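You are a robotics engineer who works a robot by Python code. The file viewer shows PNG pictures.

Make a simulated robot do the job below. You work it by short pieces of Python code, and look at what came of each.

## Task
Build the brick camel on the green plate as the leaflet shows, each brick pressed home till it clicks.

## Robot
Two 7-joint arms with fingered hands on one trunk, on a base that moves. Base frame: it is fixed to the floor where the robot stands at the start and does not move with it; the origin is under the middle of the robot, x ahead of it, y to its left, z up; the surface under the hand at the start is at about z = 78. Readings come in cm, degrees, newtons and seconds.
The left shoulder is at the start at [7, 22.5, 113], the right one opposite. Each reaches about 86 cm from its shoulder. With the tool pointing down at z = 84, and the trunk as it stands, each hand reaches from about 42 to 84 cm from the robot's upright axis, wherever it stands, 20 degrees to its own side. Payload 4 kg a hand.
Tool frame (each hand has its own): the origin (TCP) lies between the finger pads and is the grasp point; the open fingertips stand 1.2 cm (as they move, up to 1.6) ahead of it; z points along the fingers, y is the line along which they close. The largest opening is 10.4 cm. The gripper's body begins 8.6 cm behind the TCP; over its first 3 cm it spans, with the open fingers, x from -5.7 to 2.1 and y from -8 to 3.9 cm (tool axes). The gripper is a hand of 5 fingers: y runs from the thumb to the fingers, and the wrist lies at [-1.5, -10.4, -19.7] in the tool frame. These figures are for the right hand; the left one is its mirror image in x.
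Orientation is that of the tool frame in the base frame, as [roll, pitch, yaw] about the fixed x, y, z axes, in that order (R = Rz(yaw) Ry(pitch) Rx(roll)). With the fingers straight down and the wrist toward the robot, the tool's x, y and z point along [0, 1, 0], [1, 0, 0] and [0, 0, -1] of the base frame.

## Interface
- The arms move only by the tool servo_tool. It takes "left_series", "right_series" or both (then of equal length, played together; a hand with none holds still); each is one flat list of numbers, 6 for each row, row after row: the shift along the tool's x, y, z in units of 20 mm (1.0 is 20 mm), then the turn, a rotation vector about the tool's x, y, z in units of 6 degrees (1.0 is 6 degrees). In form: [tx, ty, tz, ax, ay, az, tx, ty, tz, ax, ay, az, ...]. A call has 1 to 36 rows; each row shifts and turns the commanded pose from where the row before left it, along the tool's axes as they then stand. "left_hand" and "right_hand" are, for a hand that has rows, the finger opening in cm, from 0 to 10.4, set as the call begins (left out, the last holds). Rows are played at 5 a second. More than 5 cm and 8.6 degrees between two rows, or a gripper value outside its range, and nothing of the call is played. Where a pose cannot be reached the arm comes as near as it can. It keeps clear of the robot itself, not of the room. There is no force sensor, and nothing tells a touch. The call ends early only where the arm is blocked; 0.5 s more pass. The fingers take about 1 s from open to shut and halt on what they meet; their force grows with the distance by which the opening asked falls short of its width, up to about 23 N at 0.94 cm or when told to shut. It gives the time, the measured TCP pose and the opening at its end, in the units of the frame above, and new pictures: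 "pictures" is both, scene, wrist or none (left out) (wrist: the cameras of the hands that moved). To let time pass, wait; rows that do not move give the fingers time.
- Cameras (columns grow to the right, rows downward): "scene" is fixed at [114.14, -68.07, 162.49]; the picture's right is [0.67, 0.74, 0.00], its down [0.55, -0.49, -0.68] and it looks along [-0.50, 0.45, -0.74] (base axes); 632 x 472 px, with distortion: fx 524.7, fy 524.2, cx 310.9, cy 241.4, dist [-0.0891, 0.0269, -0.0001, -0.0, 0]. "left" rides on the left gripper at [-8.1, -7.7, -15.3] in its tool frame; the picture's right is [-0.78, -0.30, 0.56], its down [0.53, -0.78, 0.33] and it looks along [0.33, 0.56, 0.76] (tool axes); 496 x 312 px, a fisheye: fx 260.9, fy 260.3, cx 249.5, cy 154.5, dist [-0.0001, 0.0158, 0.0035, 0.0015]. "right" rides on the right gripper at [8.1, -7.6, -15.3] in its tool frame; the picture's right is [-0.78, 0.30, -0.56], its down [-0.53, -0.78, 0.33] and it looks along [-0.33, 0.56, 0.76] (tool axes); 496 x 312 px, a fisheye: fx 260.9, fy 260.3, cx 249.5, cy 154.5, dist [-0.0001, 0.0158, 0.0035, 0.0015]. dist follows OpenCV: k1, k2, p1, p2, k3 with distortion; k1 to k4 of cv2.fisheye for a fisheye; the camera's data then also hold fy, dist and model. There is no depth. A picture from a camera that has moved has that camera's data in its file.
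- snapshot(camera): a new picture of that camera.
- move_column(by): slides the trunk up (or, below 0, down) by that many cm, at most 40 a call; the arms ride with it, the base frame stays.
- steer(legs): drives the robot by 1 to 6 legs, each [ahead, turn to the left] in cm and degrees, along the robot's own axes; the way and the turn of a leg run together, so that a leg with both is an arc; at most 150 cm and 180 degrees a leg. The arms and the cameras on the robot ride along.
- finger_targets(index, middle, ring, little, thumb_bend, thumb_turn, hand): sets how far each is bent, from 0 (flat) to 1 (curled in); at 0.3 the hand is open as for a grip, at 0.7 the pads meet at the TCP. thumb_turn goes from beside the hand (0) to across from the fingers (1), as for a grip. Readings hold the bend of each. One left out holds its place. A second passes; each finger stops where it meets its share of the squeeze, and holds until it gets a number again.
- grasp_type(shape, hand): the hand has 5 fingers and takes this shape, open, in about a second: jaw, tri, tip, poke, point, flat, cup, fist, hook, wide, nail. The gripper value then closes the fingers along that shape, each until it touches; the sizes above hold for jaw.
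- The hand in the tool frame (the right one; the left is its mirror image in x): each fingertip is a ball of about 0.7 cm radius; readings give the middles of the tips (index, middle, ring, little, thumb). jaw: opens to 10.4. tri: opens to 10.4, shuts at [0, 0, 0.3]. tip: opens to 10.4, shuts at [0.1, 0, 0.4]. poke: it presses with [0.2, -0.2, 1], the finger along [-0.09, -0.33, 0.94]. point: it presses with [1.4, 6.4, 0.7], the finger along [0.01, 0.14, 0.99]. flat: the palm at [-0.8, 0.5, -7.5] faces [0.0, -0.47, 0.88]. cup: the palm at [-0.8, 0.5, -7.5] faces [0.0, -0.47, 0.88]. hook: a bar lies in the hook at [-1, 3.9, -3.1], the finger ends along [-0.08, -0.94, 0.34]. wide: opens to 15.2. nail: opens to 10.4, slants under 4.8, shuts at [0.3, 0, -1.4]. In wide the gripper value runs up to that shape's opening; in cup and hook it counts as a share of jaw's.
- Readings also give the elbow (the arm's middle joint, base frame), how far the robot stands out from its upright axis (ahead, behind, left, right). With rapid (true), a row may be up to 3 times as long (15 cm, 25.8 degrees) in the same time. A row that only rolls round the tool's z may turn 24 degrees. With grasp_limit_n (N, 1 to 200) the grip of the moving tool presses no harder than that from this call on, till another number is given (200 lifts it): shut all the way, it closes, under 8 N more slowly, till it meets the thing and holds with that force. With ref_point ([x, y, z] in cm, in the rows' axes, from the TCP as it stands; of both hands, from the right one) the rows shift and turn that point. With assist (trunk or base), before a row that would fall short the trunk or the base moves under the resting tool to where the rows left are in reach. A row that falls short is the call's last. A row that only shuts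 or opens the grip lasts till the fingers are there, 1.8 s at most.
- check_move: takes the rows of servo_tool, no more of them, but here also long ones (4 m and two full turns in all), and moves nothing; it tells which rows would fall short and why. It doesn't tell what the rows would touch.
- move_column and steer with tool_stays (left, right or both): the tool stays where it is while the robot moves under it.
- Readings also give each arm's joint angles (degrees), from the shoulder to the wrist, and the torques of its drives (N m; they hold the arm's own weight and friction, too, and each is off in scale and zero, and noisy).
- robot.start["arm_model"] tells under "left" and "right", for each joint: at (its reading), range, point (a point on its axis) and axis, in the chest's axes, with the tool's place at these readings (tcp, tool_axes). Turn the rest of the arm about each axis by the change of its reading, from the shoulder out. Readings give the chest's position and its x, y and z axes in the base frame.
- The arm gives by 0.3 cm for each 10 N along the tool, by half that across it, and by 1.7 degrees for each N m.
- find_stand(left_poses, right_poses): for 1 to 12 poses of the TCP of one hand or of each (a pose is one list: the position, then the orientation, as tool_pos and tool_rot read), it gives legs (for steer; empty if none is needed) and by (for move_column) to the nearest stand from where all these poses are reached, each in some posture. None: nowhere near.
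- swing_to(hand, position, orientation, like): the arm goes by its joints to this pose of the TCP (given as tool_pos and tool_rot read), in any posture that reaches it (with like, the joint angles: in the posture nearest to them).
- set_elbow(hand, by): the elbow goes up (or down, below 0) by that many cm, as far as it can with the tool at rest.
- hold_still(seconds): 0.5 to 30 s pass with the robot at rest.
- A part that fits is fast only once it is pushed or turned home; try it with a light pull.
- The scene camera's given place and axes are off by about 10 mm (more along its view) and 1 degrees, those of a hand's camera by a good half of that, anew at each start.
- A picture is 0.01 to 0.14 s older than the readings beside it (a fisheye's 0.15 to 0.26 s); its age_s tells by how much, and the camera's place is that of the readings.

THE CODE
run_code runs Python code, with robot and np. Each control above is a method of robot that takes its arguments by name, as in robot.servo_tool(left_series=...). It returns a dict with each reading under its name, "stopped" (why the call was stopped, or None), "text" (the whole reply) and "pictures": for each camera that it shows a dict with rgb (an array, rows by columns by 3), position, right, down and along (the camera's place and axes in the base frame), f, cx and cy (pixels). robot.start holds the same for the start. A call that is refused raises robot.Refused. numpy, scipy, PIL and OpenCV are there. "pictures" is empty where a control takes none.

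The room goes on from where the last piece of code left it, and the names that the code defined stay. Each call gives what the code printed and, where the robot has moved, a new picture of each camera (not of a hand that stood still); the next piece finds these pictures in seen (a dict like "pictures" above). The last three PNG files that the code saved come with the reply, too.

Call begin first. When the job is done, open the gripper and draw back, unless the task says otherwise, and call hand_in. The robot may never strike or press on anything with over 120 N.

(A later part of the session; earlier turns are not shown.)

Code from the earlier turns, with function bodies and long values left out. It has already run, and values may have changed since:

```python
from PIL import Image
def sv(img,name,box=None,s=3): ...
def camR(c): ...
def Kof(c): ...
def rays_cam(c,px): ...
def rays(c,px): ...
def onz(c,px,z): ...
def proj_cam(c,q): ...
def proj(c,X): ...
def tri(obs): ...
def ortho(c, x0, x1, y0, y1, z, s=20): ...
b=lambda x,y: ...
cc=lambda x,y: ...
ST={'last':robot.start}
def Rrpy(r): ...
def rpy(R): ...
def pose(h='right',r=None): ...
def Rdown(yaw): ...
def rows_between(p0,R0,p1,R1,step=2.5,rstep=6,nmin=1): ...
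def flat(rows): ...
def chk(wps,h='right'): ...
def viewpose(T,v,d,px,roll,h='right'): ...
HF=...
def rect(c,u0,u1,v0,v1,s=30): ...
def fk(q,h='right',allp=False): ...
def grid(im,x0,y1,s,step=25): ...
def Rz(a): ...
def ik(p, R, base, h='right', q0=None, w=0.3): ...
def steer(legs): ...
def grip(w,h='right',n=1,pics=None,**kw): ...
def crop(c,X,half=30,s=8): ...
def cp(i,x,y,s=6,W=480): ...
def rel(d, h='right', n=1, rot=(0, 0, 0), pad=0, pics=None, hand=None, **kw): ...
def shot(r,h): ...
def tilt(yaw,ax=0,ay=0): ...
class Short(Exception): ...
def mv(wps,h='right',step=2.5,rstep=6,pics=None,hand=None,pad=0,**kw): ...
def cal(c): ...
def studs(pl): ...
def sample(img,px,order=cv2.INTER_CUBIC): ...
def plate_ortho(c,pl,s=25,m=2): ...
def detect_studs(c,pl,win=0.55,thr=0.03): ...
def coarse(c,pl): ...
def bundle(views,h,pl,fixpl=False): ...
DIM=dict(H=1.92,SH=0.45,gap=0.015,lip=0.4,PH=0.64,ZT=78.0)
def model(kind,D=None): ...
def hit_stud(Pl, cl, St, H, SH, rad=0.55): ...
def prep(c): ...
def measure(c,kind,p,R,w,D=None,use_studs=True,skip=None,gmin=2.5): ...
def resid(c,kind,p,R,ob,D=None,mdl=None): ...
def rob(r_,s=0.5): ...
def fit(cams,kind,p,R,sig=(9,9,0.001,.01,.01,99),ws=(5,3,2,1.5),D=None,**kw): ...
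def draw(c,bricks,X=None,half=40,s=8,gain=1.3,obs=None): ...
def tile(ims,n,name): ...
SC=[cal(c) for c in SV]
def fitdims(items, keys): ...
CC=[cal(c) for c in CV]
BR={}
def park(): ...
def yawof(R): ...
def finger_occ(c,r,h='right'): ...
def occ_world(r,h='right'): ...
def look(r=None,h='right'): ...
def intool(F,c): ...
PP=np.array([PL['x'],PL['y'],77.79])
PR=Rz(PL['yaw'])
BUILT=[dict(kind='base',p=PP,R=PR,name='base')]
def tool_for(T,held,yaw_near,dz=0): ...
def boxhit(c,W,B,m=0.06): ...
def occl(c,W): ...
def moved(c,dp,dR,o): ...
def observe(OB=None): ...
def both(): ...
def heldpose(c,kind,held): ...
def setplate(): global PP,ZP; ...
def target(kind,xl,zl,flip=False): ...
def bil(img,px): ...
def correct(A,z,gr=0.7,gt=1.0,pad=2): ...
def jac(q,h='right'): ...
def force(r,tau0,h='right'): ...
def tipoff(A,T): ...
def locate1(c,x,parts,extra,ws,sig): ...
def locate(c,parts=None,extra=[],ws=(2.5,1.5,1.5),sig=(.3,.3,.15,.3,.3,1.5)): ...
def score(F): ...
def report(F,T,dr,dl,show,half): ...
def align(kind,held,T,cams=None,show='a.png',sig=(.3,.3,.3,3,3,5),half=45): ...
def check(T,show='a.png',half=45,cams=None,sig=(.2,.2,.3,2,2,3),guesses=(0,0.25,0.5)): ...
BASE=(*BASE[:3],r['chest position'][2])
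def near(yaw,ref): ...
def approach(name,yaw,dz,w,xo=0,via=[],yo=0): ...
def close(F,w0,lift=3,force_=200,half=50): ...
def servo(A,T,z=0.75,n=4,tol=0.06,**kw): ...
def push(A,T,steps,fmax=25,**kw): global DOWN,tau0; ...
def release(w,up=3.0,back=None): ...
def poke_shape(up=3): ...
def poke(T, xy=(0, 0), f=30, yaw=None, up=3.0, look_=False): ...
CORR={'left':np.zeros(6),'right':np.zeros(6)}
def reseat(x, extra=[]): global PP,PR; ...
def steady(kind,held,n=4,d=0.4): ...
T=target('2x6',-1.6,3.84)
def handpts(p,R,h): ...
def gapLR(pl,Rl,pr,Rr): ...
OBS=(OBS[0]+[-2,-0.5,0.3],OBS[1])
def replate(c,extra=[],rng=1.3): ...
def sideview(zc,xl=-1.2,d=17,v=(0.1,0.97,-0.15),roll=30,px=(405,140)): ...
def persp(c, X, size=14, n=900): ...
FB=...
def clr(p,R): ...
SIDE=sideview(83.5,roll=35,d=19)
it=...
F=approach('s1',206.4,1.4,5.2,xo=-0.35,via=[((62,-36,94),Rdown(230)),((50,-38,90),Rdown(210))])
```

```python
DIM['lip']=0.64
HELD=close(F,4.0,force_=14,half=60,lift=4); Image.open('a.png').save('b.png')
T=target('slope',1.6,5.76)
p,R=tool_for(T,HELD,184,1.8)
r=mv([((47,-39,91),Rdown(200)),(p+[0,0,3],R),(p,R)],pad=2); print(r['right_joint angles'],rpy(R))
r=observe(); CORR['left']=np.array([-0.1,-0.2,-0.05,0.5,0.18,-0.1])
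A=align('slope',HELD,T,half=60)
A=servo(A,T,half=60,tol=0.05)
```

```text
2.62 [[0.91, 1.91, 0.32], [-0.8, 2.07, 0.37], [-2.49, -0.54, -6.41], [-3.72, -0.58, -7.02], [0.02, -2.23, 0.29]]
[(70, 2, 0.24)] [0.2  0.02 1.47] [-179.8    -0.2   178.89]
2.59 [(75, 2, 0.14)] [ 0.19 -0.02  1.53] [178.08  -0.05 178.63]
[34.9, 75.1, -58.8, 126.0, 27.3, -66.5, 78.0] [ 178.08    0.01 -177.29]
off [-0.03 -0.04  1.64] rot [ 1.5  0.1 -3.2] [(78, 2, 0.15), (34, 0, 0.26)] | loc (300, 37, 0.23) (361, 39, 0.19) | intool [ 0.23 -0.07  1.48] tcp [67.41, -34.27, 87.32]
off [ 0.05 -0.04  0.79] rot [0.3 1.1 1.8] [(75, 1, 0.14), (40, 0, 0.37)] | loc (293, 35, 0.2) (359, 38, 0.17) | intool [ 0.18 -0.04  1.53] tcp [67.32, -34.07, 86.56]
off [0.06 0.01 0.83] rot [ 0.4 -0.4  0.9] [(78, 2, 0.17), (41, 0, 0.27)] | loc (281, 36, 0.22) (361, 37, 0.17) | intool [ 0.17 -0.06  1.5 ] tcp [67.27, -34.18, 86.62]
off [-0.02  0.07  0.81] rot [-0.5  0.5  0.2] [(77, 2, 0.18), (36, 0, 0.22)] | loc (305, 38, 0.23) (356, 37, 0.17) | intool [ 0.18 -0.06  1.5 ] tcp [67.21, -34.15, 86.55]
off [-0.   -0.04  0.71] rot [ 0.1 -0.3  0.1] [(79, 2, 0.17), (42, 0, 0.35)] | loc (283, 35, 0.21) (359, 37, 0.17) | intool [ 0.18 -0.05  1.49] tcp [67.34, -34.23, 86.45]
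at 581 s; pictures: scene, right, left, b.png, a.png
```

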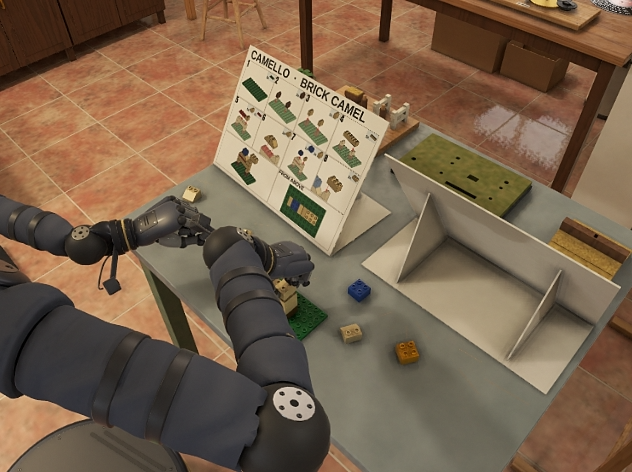

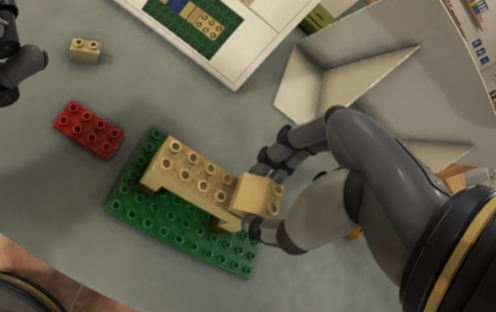

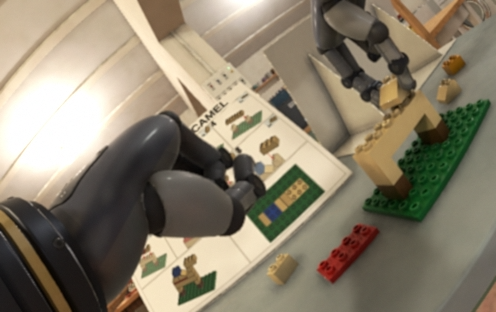

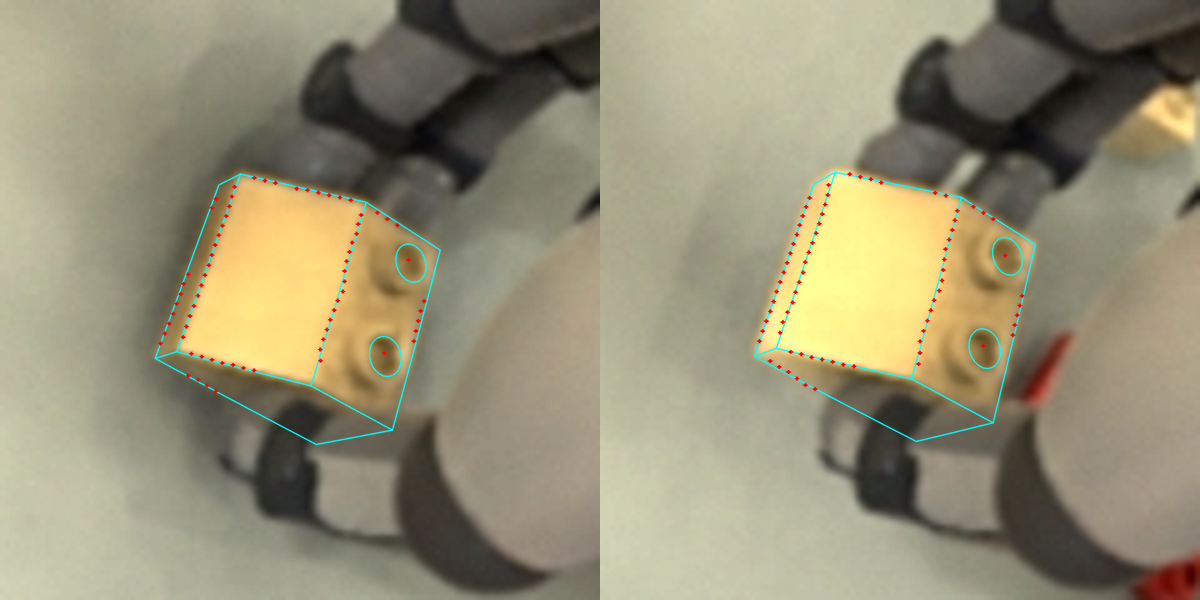

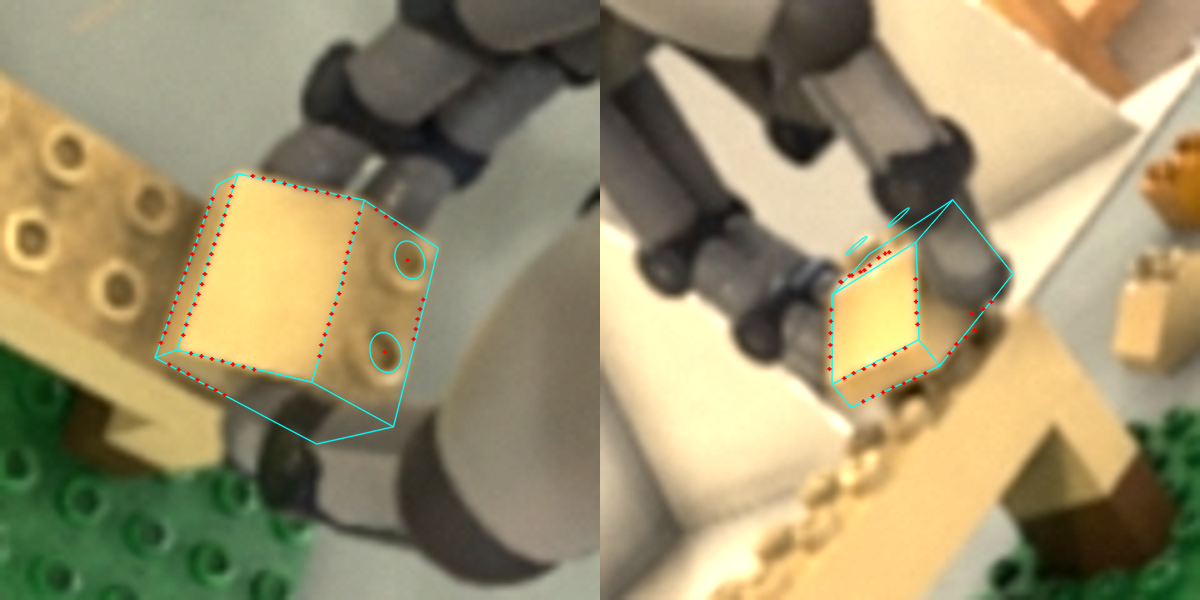

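```python
DOWN=0; tau0=np.array(ST['last']['right_joint torques'])
A=push(A,T,[0.35,0.3,0.3,0.3,0.3,0.3],fmax=16,half=60)
```

```text
off [-0.05 -0.01  0.45] rot [-0.  -1.2 -1.3] [(77, 2, 0.21), (38, 0, 0.18)] | loc (295, 35, 0.22) (356, 37, 0.16) | intool [ 0.22 -0.06  1.44] tcp [67.33, -34.2, 86.0]
    down 0.35 F [-0.66  1.77 -0.43]
off [ 0.04 -0.03  0.37] rot [-0.4 -0.3 -0.6] [(73, 1, 0.19), (34, 0, 0.2)] | loc (277, 35, 0.23) (350, 38, 0.18) | intool [ 0.23 -0.09  1.4 ] tcp [67.25, -34.17, 85.95]
    down 0.65 F [-0.28  1.22  1.79]
off [ 0.04 -0.02  0.32] rot [-0.1  0.7 -0.3] [(76, 2, 0.18), (36, 0, 0.2)] | loc (283, 35, 0.21) (353, 38, 0.17) | intool [ 0.24 -0.11  1.35] tcp [67.37, -34.22, 85.85]
    down 0.95 F [-1.14  1.59  5.95]
off [ 0.   -0.03  0.03] rot [-0.2  1.   0. ] [(54, 1, 0.22), (24, 0, 0.27)] | loc (279, 36, 0.25) (343, 39, 0.18) | intool [ 0.24 -0.12  1.34] tcp [67.25, -34.19, 85.54]
    down 1.25 F [0.46 0.4  7.03]
off [ 0.01 -0.02  0.01] rot [-0.8  1.2  0.1] [(56, 1, 0.21), (25, 0, 0.22)] | loc (272, 36, 0.22) (337, 39, 0.17) | intool [ 0.24 -0.12  1.31] tcp [67.21, -34.24, 85.43]
    down 1.55 F [-1.47 -0.24 10.64]
off [ 0.01 -0.03  0.02] rot [-0.8  1.   0.1] [(54, 1, 0.16), (25, 0, 0.31)] | loc (286, 36, 0.21) (343, 39, 0.16) | intool [ 0.23 -0.16  1.21] tcp [67.29, -34.04, 85.46]
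    down 1.85 F [-0.4  -0.68 14.59]
at 588 s; pictures: scene, right, a.png
```

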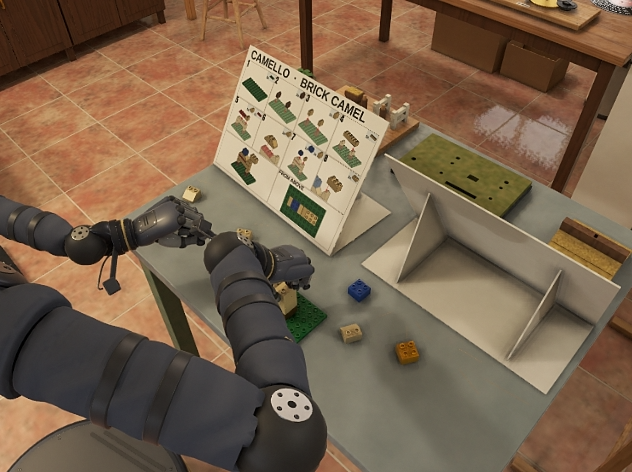

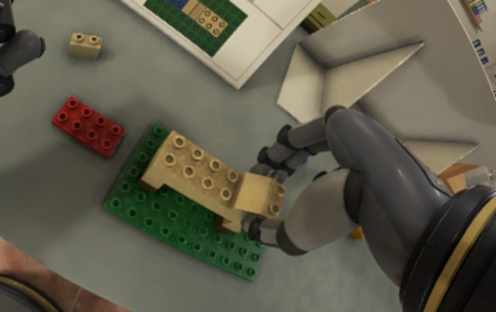

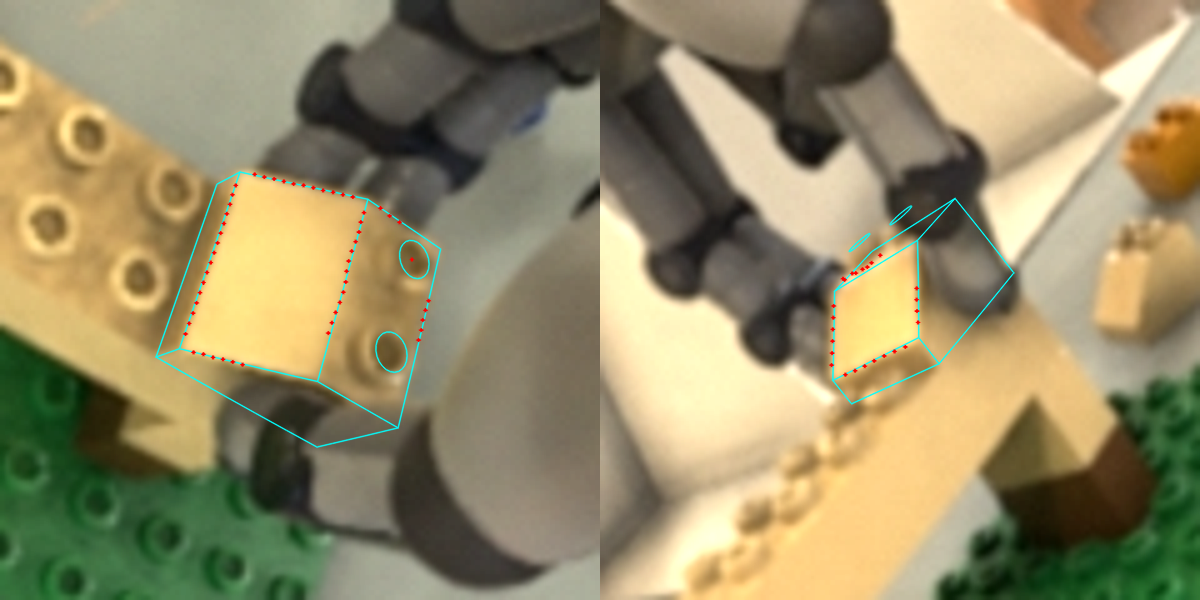

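```python
release(4.8,back=0.65,up=4); c=look(); replate(c,[T]); A=check(T,half=60); print(A['dr']['corr'],A['dl']['corr'])
c=look(); F=fit([c],'red',BR['red']['p'],BR['red']['R']); print(F['p'],yawof(F['R']),F['q']); BR['red'].update(p=F['p'],R=F['R'])
print('camel rear',PP+PR@[-6.4,0,0])
```

```text
F after unloading [-1.73  2.93  1.97]
plate [ 65.41 -34.46  77.79] 4.08
   shift -0.2 0.05 0.0 score 5.8
off [-0.   -0.03  0.06] rot [-0.4  0.1  0.1] [(62, 2, 0.25), (53, 0, 0.3)] | loc (300, 37, 0.25) (336, 40, 0.16) | intool [ 0.35 -0.21  4.92] tcp [67.32, -34.19, 89.14]
[-0.03  0.02  0.04  0.47  0.19  0.26] [-0.04 -0.05 -0.13  0.51  0.12  0.25]
[ 52.43 -34.65  77.8 ] 6.53503117880626 [(97, 8, 0.13)]
camel rear [ 59.03 -34.91  77.79]
at 594 s; pictures: scene, right, a.png
```

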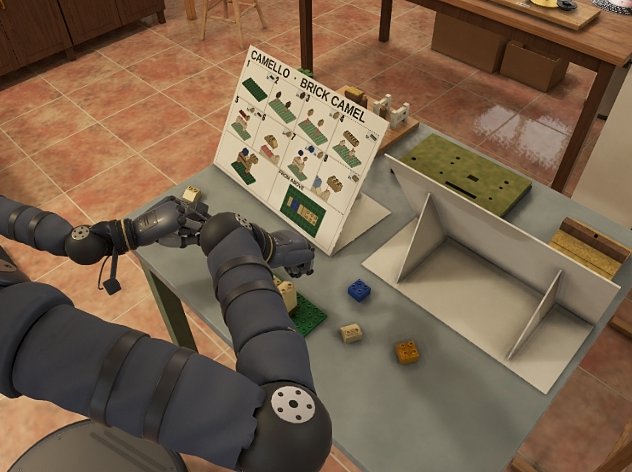

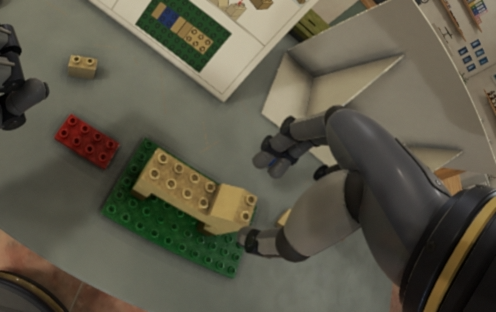

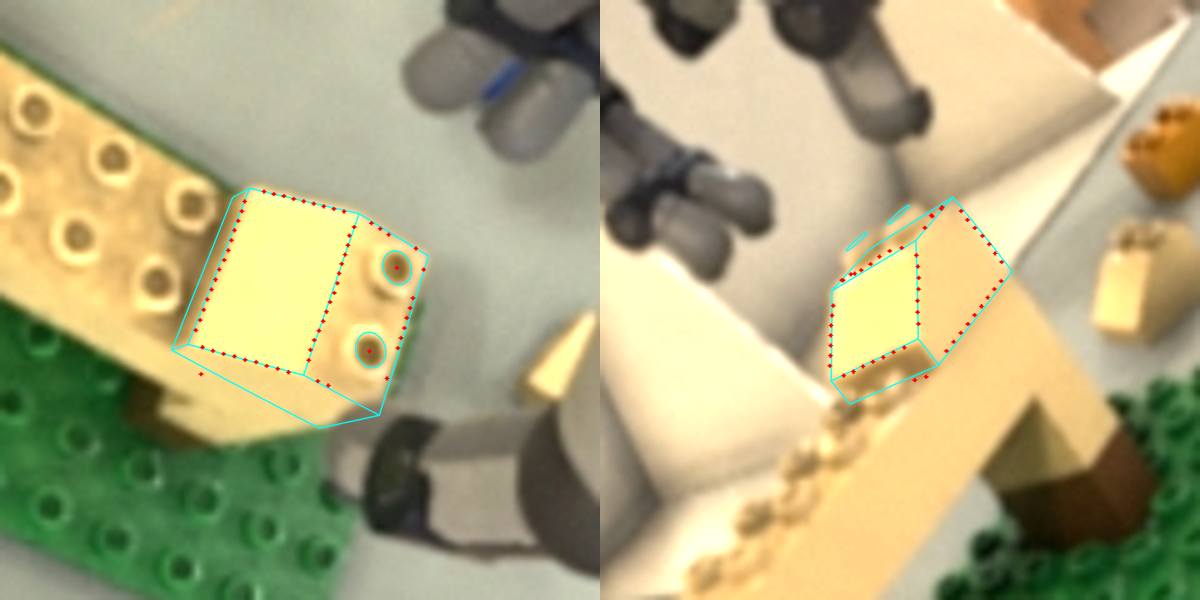

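```python
T['name']='neckslope'; BUILT.append(T)
r=park()
F=approach('red',186.6,1.6,5.0,xo=0.15,via=[((62,-34.5,91),Rdown(186)),((52,-34.6,89),Rdown(186.6))])
tau0=np.array(ST['last']['right_joint torques'])
for i in range(4):
    r=rel([0,0,-0.15],pad=2); print(r['right_tool_pos'],force(r,tau0))
    if force(r,tau0)[2]>3: break
c=look(); F=fit([c],'red',F['p'],F['R']); print(F['p'],F['q'],intool(F,c)[0])
```

```text
[ 52.51 -34.38  77.79] 6.5 [(73, 7, 0.22)] intool [-0.04  0.13  6.7 ]
[ 52.53 -34.44  77.79] 6.6 [(69, 8, 0.19)] intool [-0.26  0.11  3.79]
[ 52.36 -34.45  77.79] 6.6 [(89, 8, 0.2)] intool [-0.12 -0.09  1.58]
[39.6, 45.2, -68.4, 110.4, 16.3, -76.4, 77.6]
[52.4, -34.31, 79.15] [ 0.83 -0.14  1.32]
[52.38, -34.3, 79.11] [ 0.78 -0.91  3.38]
[ 52.52 -34.43  77.79] [(91, 8, 0.22)] [-0.11 -0.14  1.31]
at 604 s; pictures: scene, right, left, a.png
```

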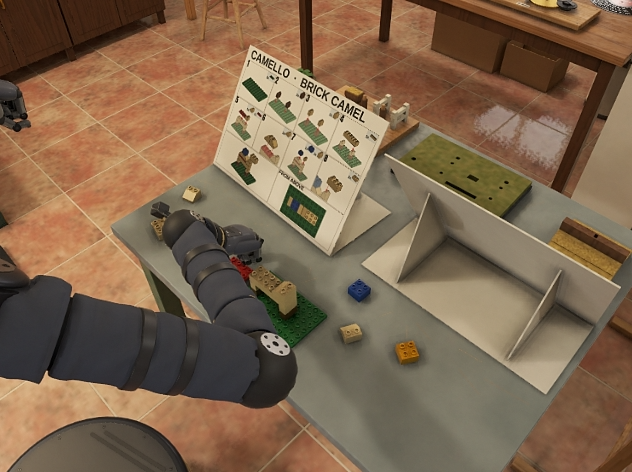

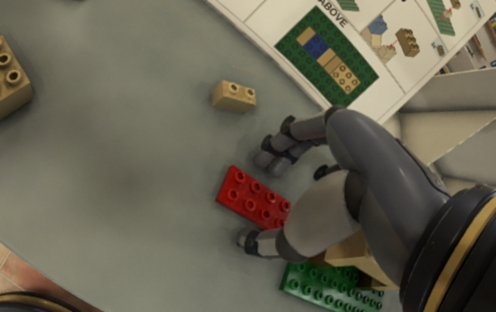

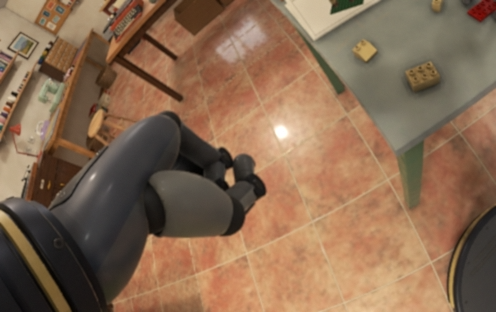

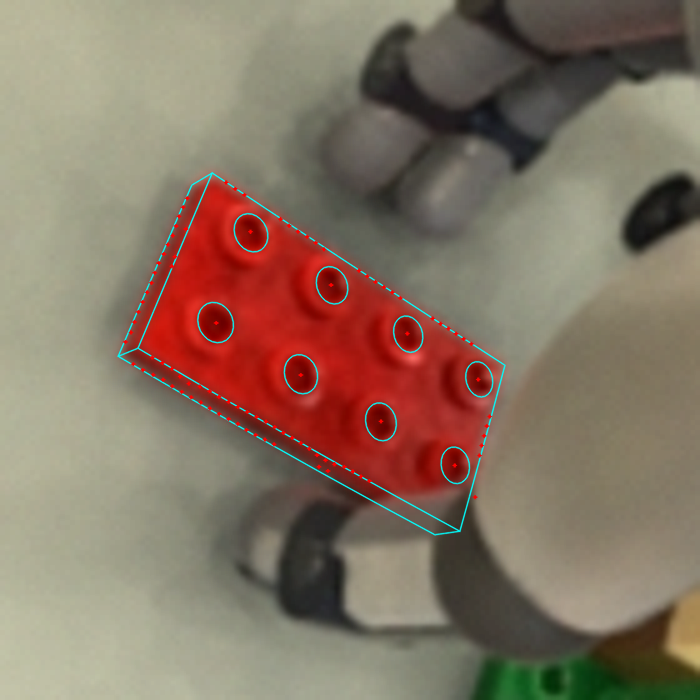

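```python
HELD=close(F,3.9,force_=9,half=60,lift=1.5)
HELD=steady('red',HELD,2,d=0.3)
```

```text
2.97 [[0.92, 2.12, 0.41], [-0.85, 2.04, 0.38], [-2.5, -0.58, -6.19], [-3.68, -0.78, -6.68], [0.07, -1.9, 0.23]]
[(56, 6, 0.24)] [-0.2   0.16  1.51] [179.4    0.09 179.52]
0.86 [(48, 1, 0.25)] [-0.43  0.14  1.52] [178.84   1.14 179.24]
0.01 [(71, 0, 0.26)] [-0.73  0.35  1.52] [-178.44    8.58  179.  ] [0.7, 0.71, 1.0, 1.0, 0.7, 1.0]
0.01 [(63, 0, 0.34)] [-0.84  0.48  1.52] [179.53  11.51 179.23] [0.7, 0.71, 1.0, 1.0, 0.7, 1.0]
at 611 s; pictures: scene, right, a.png
```

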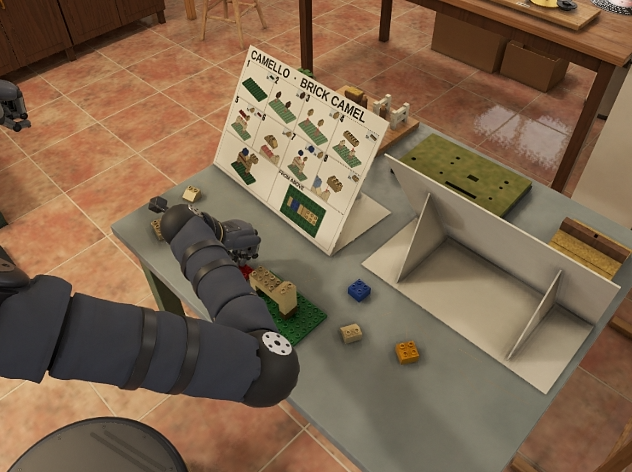

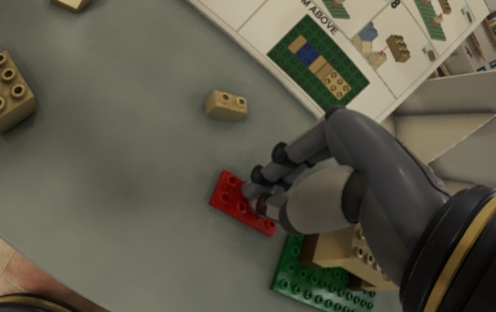

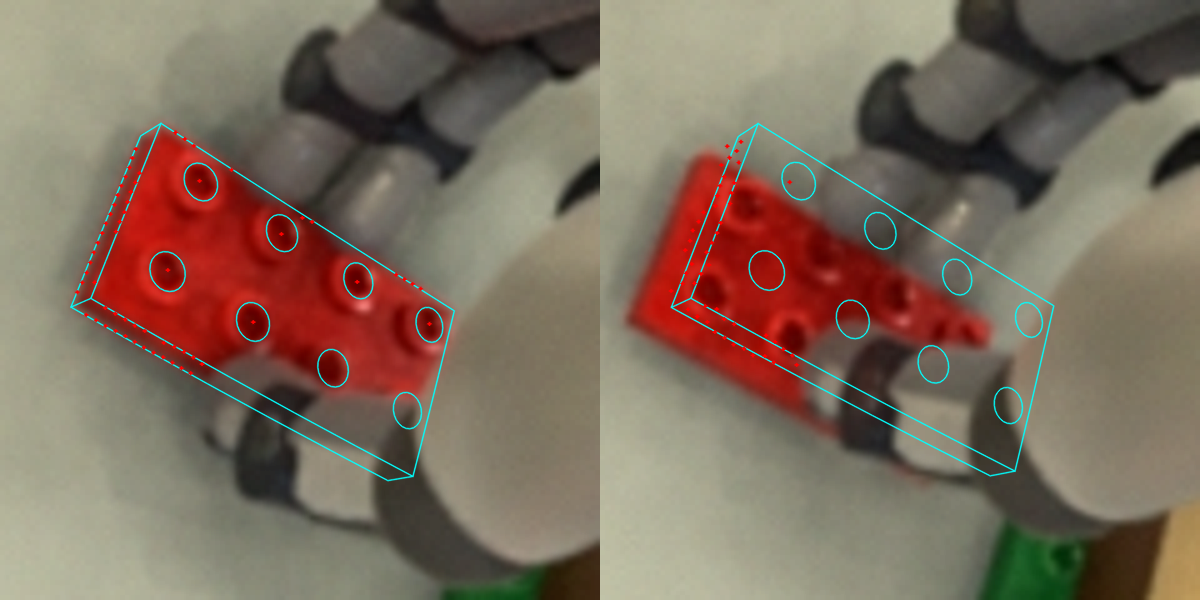

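```python
rel([0,0,2.5],n=2,pad=1); grip(5,n=3,grasp_limit_n=9)
F=approach('red',186.6,1.6,5.0,xo=0.1)
rel([0,0,-0.25],pad=2)
grip(3.9,n=2); r=grip(0,n=6,grasp_limit_n=3); print(r['right_gripper_width'],r['right_tool_pos'])
r=rel([-4.5,-2.5,0],n=10,pad=2); print(r['right_gripper_width'],r['right_tool_pos'])
grip(5,n=3,grasp_limit_n=9); r=rel([0,0,5],n=4,pad=2,pics='wrist')
c=look(r); F=fit([c],'red',F['p']+[-4.5,-2.5,0],F['R'],ws=(7,5,3,2,1.5)); print(F['p'],yawof(F['R']),F['q']); tile([draw(c,[F],obs=F['obs'][0],half=60,s=6)],1,'a.png')
```

```text
[ 52.55 -34.41  77.79] 7.3 [(62, 7, 0.18)] intool [-0.27  0.27  6.46]
[ 52.44 -34.22  77.79] 7.5 [(71, 8, 0.09)] intool [-0.21  0.18  4.11]
[ 52.6  -34.22  77.79] 7.5 [(100, 8, 0.16)] intool [-0.04 -0.02  1.5 ]
[38.7, 45.3, -68.1, 109.6, 15.7, -74.7, 77.3]
2.54 [52.36, -34.27, 79.11]
2.9 [48.0, -36.73, 79.12]
[ 47.89 -36.55  77.79] 5.810859922831652 [(64, 7, 0.14)]
at 626 s; pictures: scene, right, a.png
```

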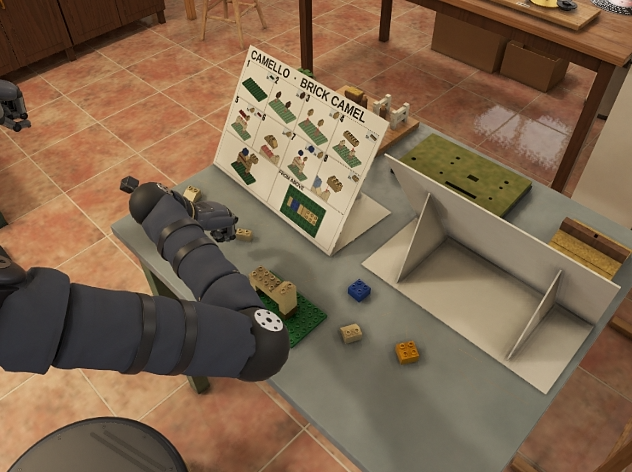

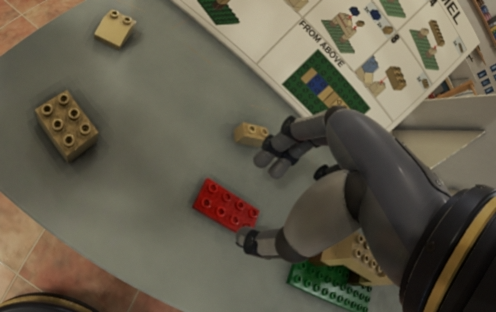

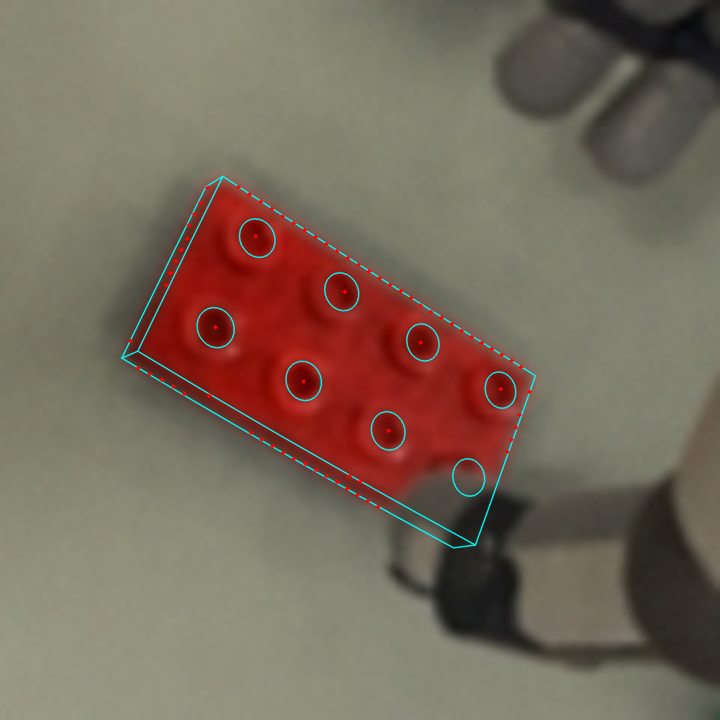

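```python
BR['red'].update(p=F['p'],R=F['R'])
ST['last']=robot.grasp_type(shape='nail',hand='right')
r=grip(4.3,n=8); print(r['right_fingertips'],r['right_gripper_width'])
tp_=np.array(r['right_fingertips']); mid=(tp_[0]+tp_[4])/2; print(mid)
R=Rdown(yawof(F['R'])+180)
r=mv([(F['p']+[0,0,3.0]-R@mid,R)],step=1,pad=2,pics='wrist'); c=look(r); F=fit([c],'red',F['p'],F['R']); print(F['p'],F['q'],intool(F,c)[0])
r=mv([(F['p']+[0,0,1.4]-R@mid,R)],step=0.6,pad=2,pics='wrist')
tau0=np.array(r['right_joint torques'])
for i in range(7):
    r=rel([0,0,-0.15],pad=2); print(r['right_tool_pos'],force(r,tau0))
    if force(r,tau0)[2]>2.5: break
c=look(); F=fit([c],'red',F['p'],F['R']); print(F['p'],F['q'],intool(F,c)[0],r['right_fingertips']); tile([draw(c,[F],obs=F['obs'][0],half=70,s=6)],1,'a.png')
```

```text
[[0.15, 2.95, -1.4], [-1.02, -0.3, -4.63], [-2.47, -0.68, -5.57], [-3.62, -0.8, -6.21], [0.09, -2.94, -1.51]] 4.33
[ 0.12  0.01 -1.46]
[ 48.05 -36.65  77.79] [(81, 7, 0.2)] [ 0.17 -0.11  1.53]
[48.1, -36.7, 77.61] [0.33 0.51 0.54]
[48.08, -36.69, 77.54] [ 0.11  0.75 -0.2 ]
[48.17, -36.7, 77.39] [-0.03  1.02  0.9 ]
[48.15, -36.62, 77.42] [1.38 0.05 4.73]
[ 47.99 -36.52  77.79] [(98, 6, 0.12)] [ 0.15  0.12 -0.38] [[0.05, 2.85, -1.44], [-1.02, -0.3, -4.63], [-2.47, -0.68, -5.57], [-3.62, -0.8, -6.21], [0.09, -2.94, -1.51]]
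at 635 s; pictures: scene, right, a.png
```

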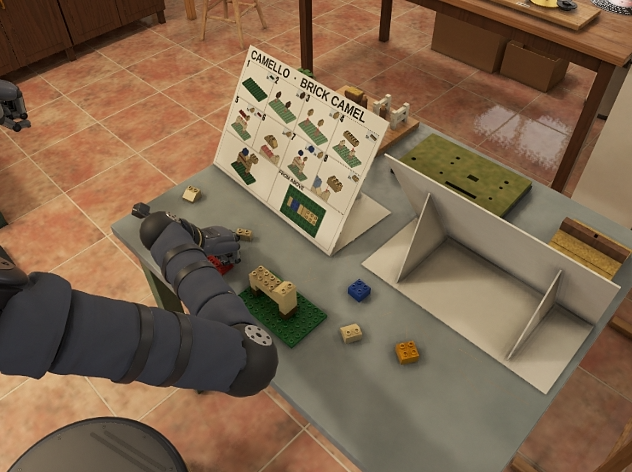

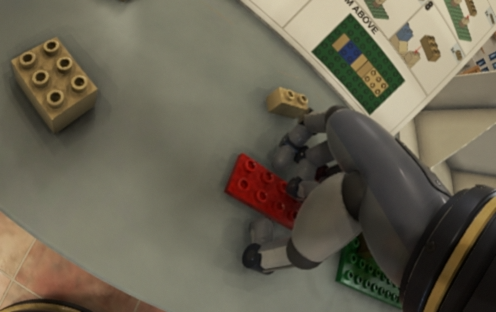

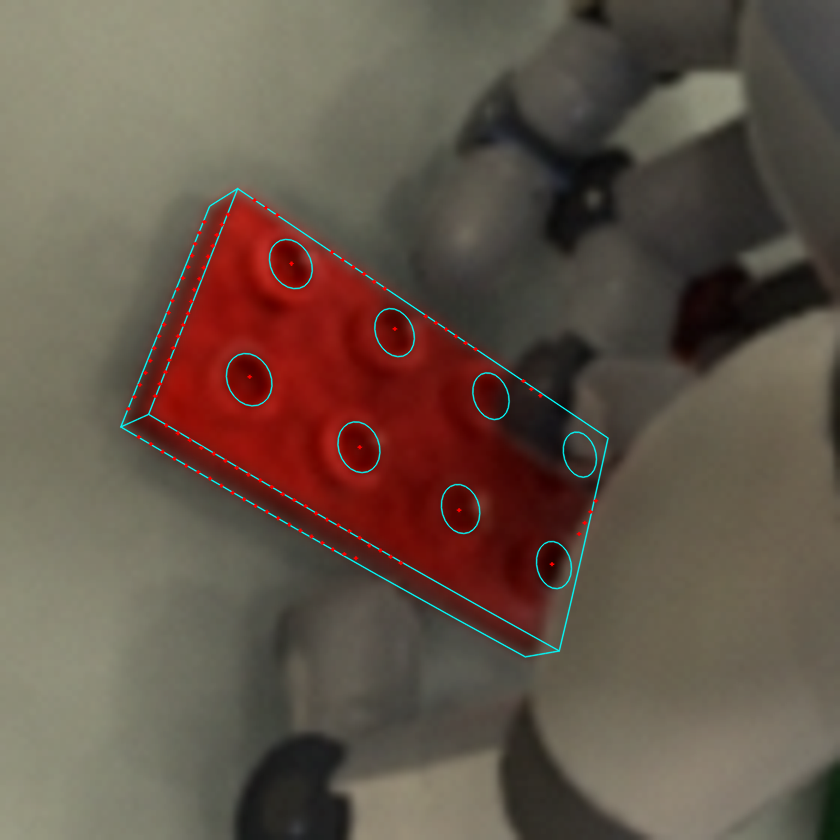

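```python
rel([0,0,0.1],pad=1)
ims=[]
r=grip(0,n=7,grasp_limit_n=5,pics='wrist'); print(r['right_gripper_width'],r['right_fingertips'],r['right_tool_pos'])
c=look(r); F=fit([c],'red',F['p'],F['R'],sig=(9,9,.3,5,5,9)); held=intool(F,c); print(F['p'],F['q'],held[0],rpy(held[1])); ims.append(draw(c,[F],obs=F['obs'][0],half=70,s=4))
r=rel([0,0,1.6],n=2,pad=2,pics='wrist'); print(r['right_gripper_width'],r['right_fingertips'])
c=look(r); H_=heldpose(c,'red',held); F=fit([c],'red',H_['p'],H_['R'],sig=(1,1,.3,9,9,9)); held=intool(F,c); print(F['p'],F['q'],held[0],rpy(held[1])); ims.append(draw(c,[F],obs=F['obs'][0],half=70,s=4))
tile(ims,2,'a.png')
```

```text
2.63 [[0.23, 2.04, -1.35], [-0.88, -0.31, -5.69], [-2.47, -0.49, -6.39], [-3.61, -0.61, -6.92], [0.27, -2.34, -1.46]] [48.15, -36.63, 77.35]
[ 48.02 -36.61  77.63] [(79, 5, 0.11)] [ 0.12  0.03 -0.28] [-179.71    1.02  179.42]
2.61 [[0.24, 1.86, -1.38], [-0.86, -0.22, -5.66], [-2.56, -0.53, -6.42], [-3.61, -0.61, -6.92], [0.16, -2.31, -1.42]]
[ 48.11 -36.46  78.87] [(70, 6, 0.34)] [-0.02  0.12 -0.09] [-176.07    8.25  179.98]
at 639 s; pictures: scene, right, a.png
```

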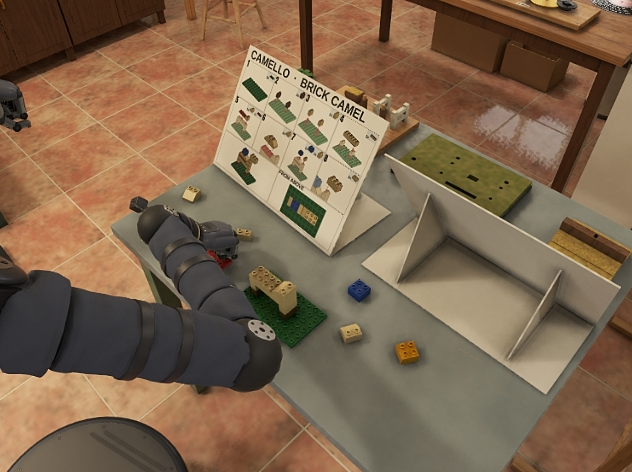

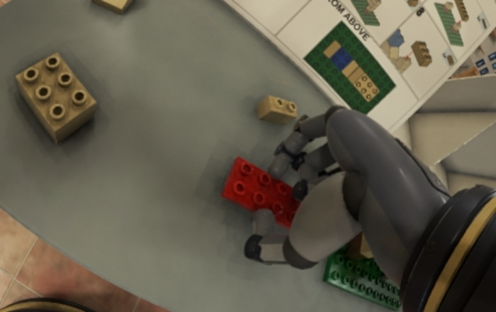

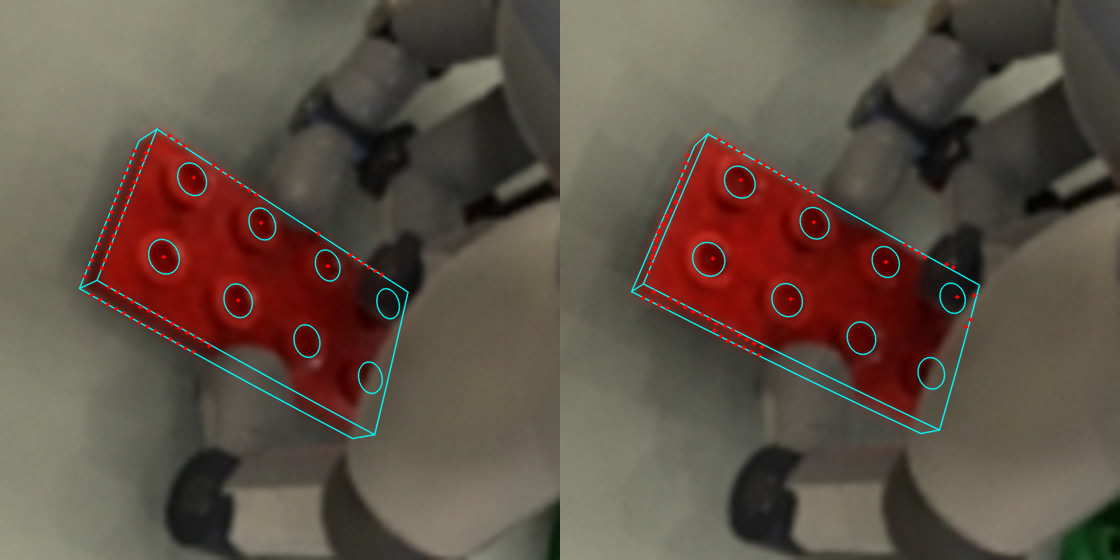

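```python
def steady(kind,held,n=4,d=0.4,sz=0.2):
    for i in range(n):
        r=rel([0,0,d*(-1)**i],n=2,pad=3,pics='wrist'); c=look(r); H_=heldpose(c,kind,held)
        F=fit([c],kind,H_['p'],H_['R'],sig=(1,1,sz,9,9,9),ws=(4,2,1.5)); held=intool(F,c); print(r['right_gripper_width'],F['q'],held[0],rpy(held[1]),F['p'])
    tile([draw(c,[F],obs=F['obs'][0],half=70,s=5)],1,'a.png')
    return held
HELD=steady('red',held,4,d=0.5)
```

```text
2.61 [(65, 6, 0.15)] [ 0.    0.09 -0.13] [-177.83    7.27  179.58] [ 48.21 -36.5   79.53]
2.61 [(68, 5, 0.21)] [-0.05  0.15 -0.03] [-176.23    7.94  179.81] [ 48.12 -36.44  78.86]
2.61 [(64, 6, 0.17)] [-0.01  0.1  -0.1 ] [-177.63    7.41  179.57] [ 48.05 -36.61  79.4 ]
2.61 [(65, 6, 0.19)] [-0.01  0.11 -0.1 ] [-177.52    7.58  179.6 ] [ 48.11 -36.49  79.  ]
at 644 s; pictures: scene, a.png
```

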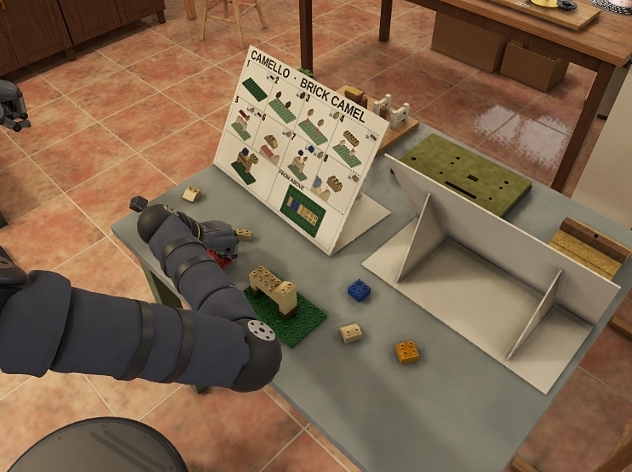

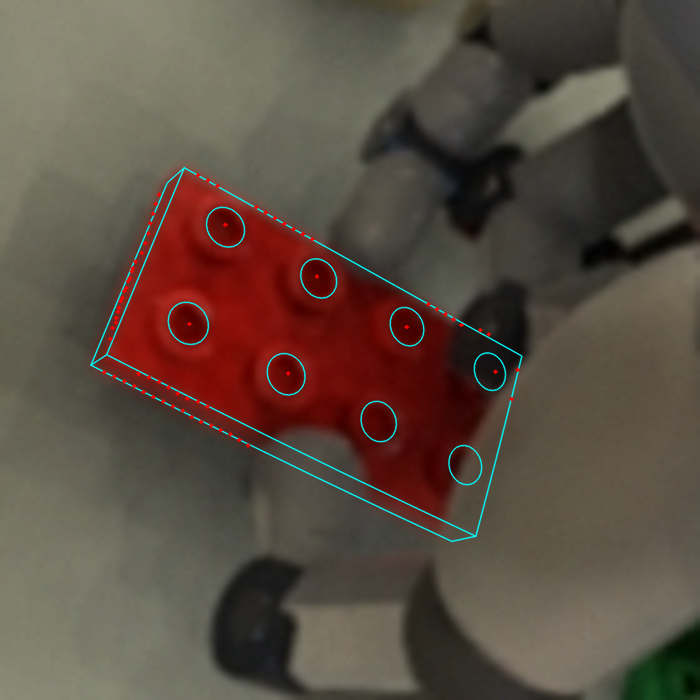

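```python
T=target('red',-3.2,5.76)
p,R=tool_for(T,HELD,184,2.0); print(p,rpy(R),gapLR(*OBS,p+[0,0,-2],R))
p0,R0=pose()
r=mv([(p0+[0,0,3],R0),(np.r_[p0[:2],p[2]+1.5],R0),(p+[0,0,1.5],R),(p,R)],step=1.0,rstep=2,pad=2); print(r['right_gripper_width'],r['right_joint angles'])
OBS=(OBS[0]+[-2,-0.5,0],OBS[1]); print(gapLR(*OBS,p+[0,0,-2],R))
r=observe(); CORR['left']=np.array([-0.05,-0.1,-0.1,0.5,0.15,0.1])
A=align('red',HELD,T,half=65,sig=(.3,.3,.3,5,5,5))
```

```text
[ 62.2 -34.8  86.1] [-177.44   -7.56 -176.66] 5.861363963616771
2.59 [35.3, 68.5, -57.8, 122.3, 33.0, -64.7, 76.9]
7.58394476292624
off [-0.15 -0.27  2.17] rot [-1.4 -1.   1.4] [(91, 5, 0.3), (60, 0, 0.34)] | loc (261, 24, 0.23) (342, 36, 0.2) | intool [ 0.15 -0.07 -0.31] tcp [62.39, -34.62, 86.1]
at 653 s; pictures: scene, right, left, a.png
```

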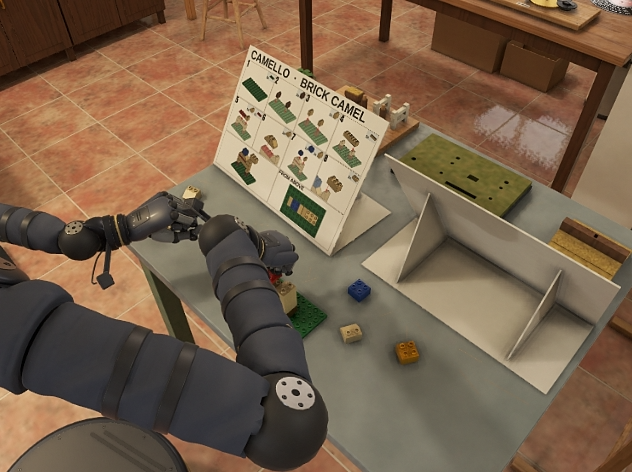

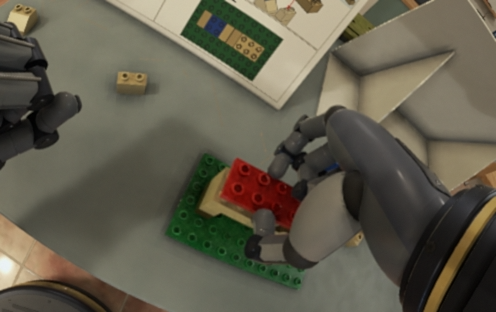

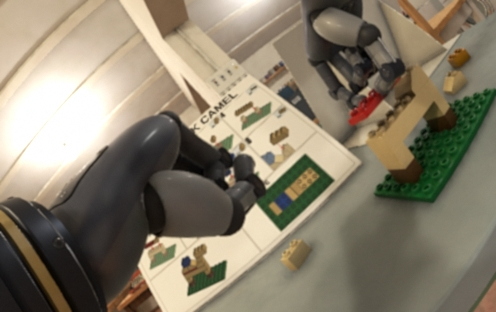

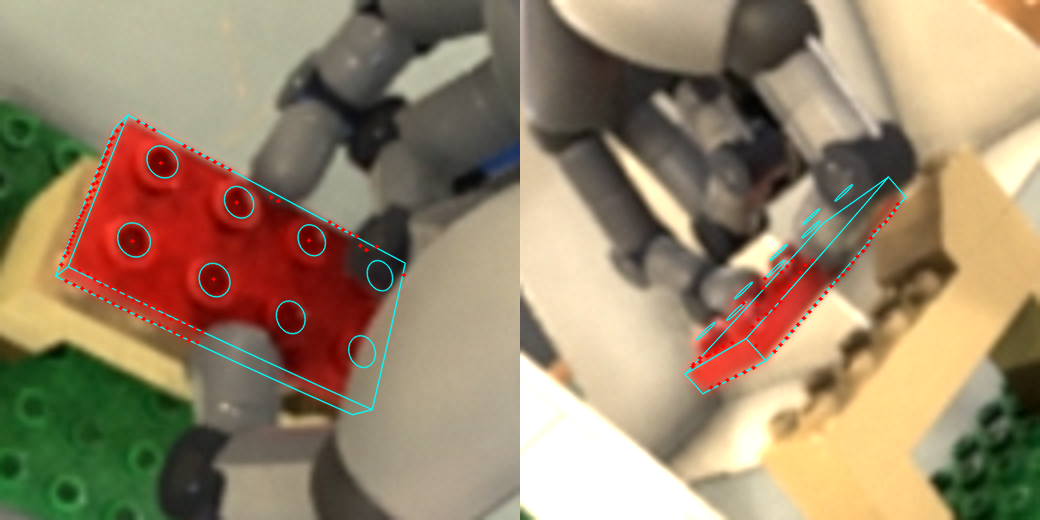

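```python
T2=dict(T); T2['p']=T['p']+PR@[-0.04,0,0]
A=servo(A,T2,z=0.85,half=65,tol=0.045,n=5)
```

```text
off [0.12 0.01 0.92] rot [-1.  -1.9 -0.3] [(76, 6, 0.33), (49, 0, 0.24)] | loc (256, 24, 0.25) (331, 38, 0.18) | intool [ 0.14 -0.09 -0.34] tcp [62.45, -34.48, 84.88]
off [0.05 0.03 0.87] rot [-0.5 -0.2  0.1] [(77, 6, 0.25), (49, 0, 0.2)] | loc (251, 22, 0.26) (333, 38, 0.18) | intool [ 0.13 -0.07 -0.32] tcp [62.29, -34.5, 84.8]
off [-0.08 -0.02  0.83] rot [-0.6  0.5  0.8] [(66, 5, 0.12), (43, 0, 0.18)] | loc (251, 21, 0.25) (321, 38, 0.17) | intool [ 0.16 -0.06 -0.29] tcp [62.29, -34.63, 84.71]
off [0.   0.02 0.8 ] rot [ 0.1 -0.5 -0.5] [(67, 6, 0.21), (46, 0, 0.22)] | loc (250, 22, 0.26) (329, 39, 0.18) | intool [ 0.12 -0.07 -0.32] tcp [62.43, -34.47, 84.73]
at 658 s; pictures: scene, right, a.png
```

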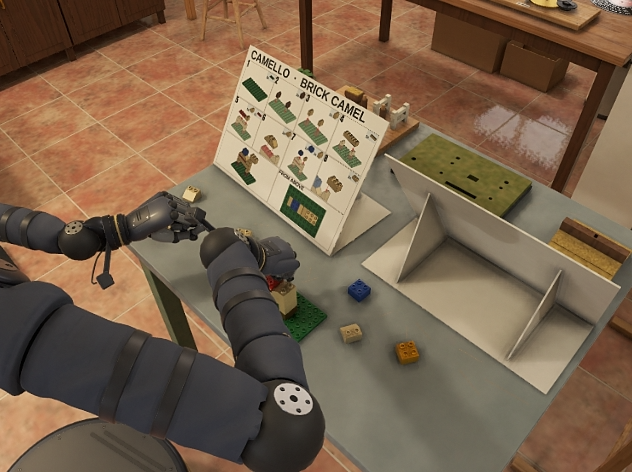

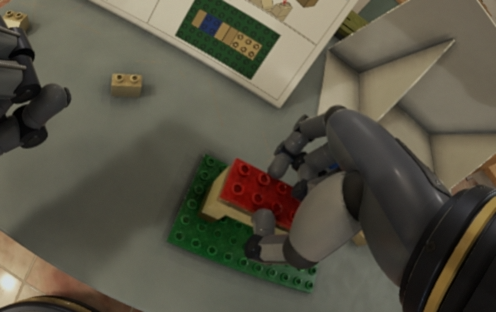

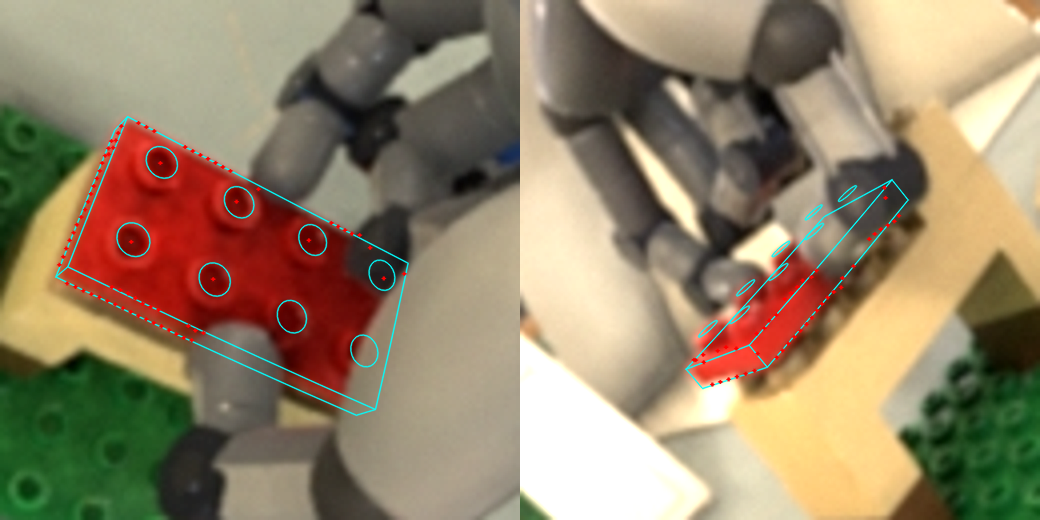

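```python
DOWN=0; tau0=np.array(ST['last']['right_joint torques'])
A=push(A,T,[0.25,0.2,0.2,0.2,0.2],fmax=5,half=65); print(ST['last']['right_gripper_width'])
```

```text
off [-0.06  0.05  0.57] rot [ 0.3 -0.1 -0. ] [(63, 6, 0.15), (45, 0, 0.33)] | loc (249, 22, 0.26) (325, 38, 0.17) | intool [ 0.14 -0.06 -0.3 ] tcp [62.27, -34.44, 84.47]
    down 0.25 F [ 0.05  1.   -0.72]
off [-0.06  0.06  0.44] rot [0.5 0.8 0.2] [(63, 5, 0.19), (42, 0, 0.18)] | loc (241, 21, 0.23) (321, 39, 0.17) | intool [ 0.17 -0.05 -0.29] tcp [62.21, -34.42, 84.26]
    down 0.45 F [-0.58  0.81 -0.93]
off [-0.08 -0.05  0.42] rot [1.  0.4 0.7] [(63, 6, 0.23), (45, 0, 0.17)] | loc (251, 21, 0.22) (330, 38, 0.18) | intool [ 0.18 -0.11 -0.36] tcp [62.43, -34.36, 84.29]
    down 0.65 F [-0.7  1.1  1.2]
off [-0.09 -0.11  0.46] rot [ 1.2 -0.3  0.7] [(68, 6, 0.29), (42, 0, 0.3)] | loc (242, 21, 0.23) (327, 37, 0.18) | intool [ 0.18 -0.15 -0.46] tcp [62.36, -34.47, 84.18]
    down 0.85 F [0.21 0.22 4.02]
off [-0.03  0.09  0.21] rot [ 4.4 -2.7 -1.5] [(60, 3, 0.24), (16, 0, 0.34)] | loc (198, 20, 0.26) (299, 39, 0.18) | intool [ 0.14  0.09 -0.45] tcp [62.24, -34.61, 83.83]
    down 1.05 F [0.23 0.01 3.97]
2.69
at 663 s; pictures: scene, right, a.png
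```

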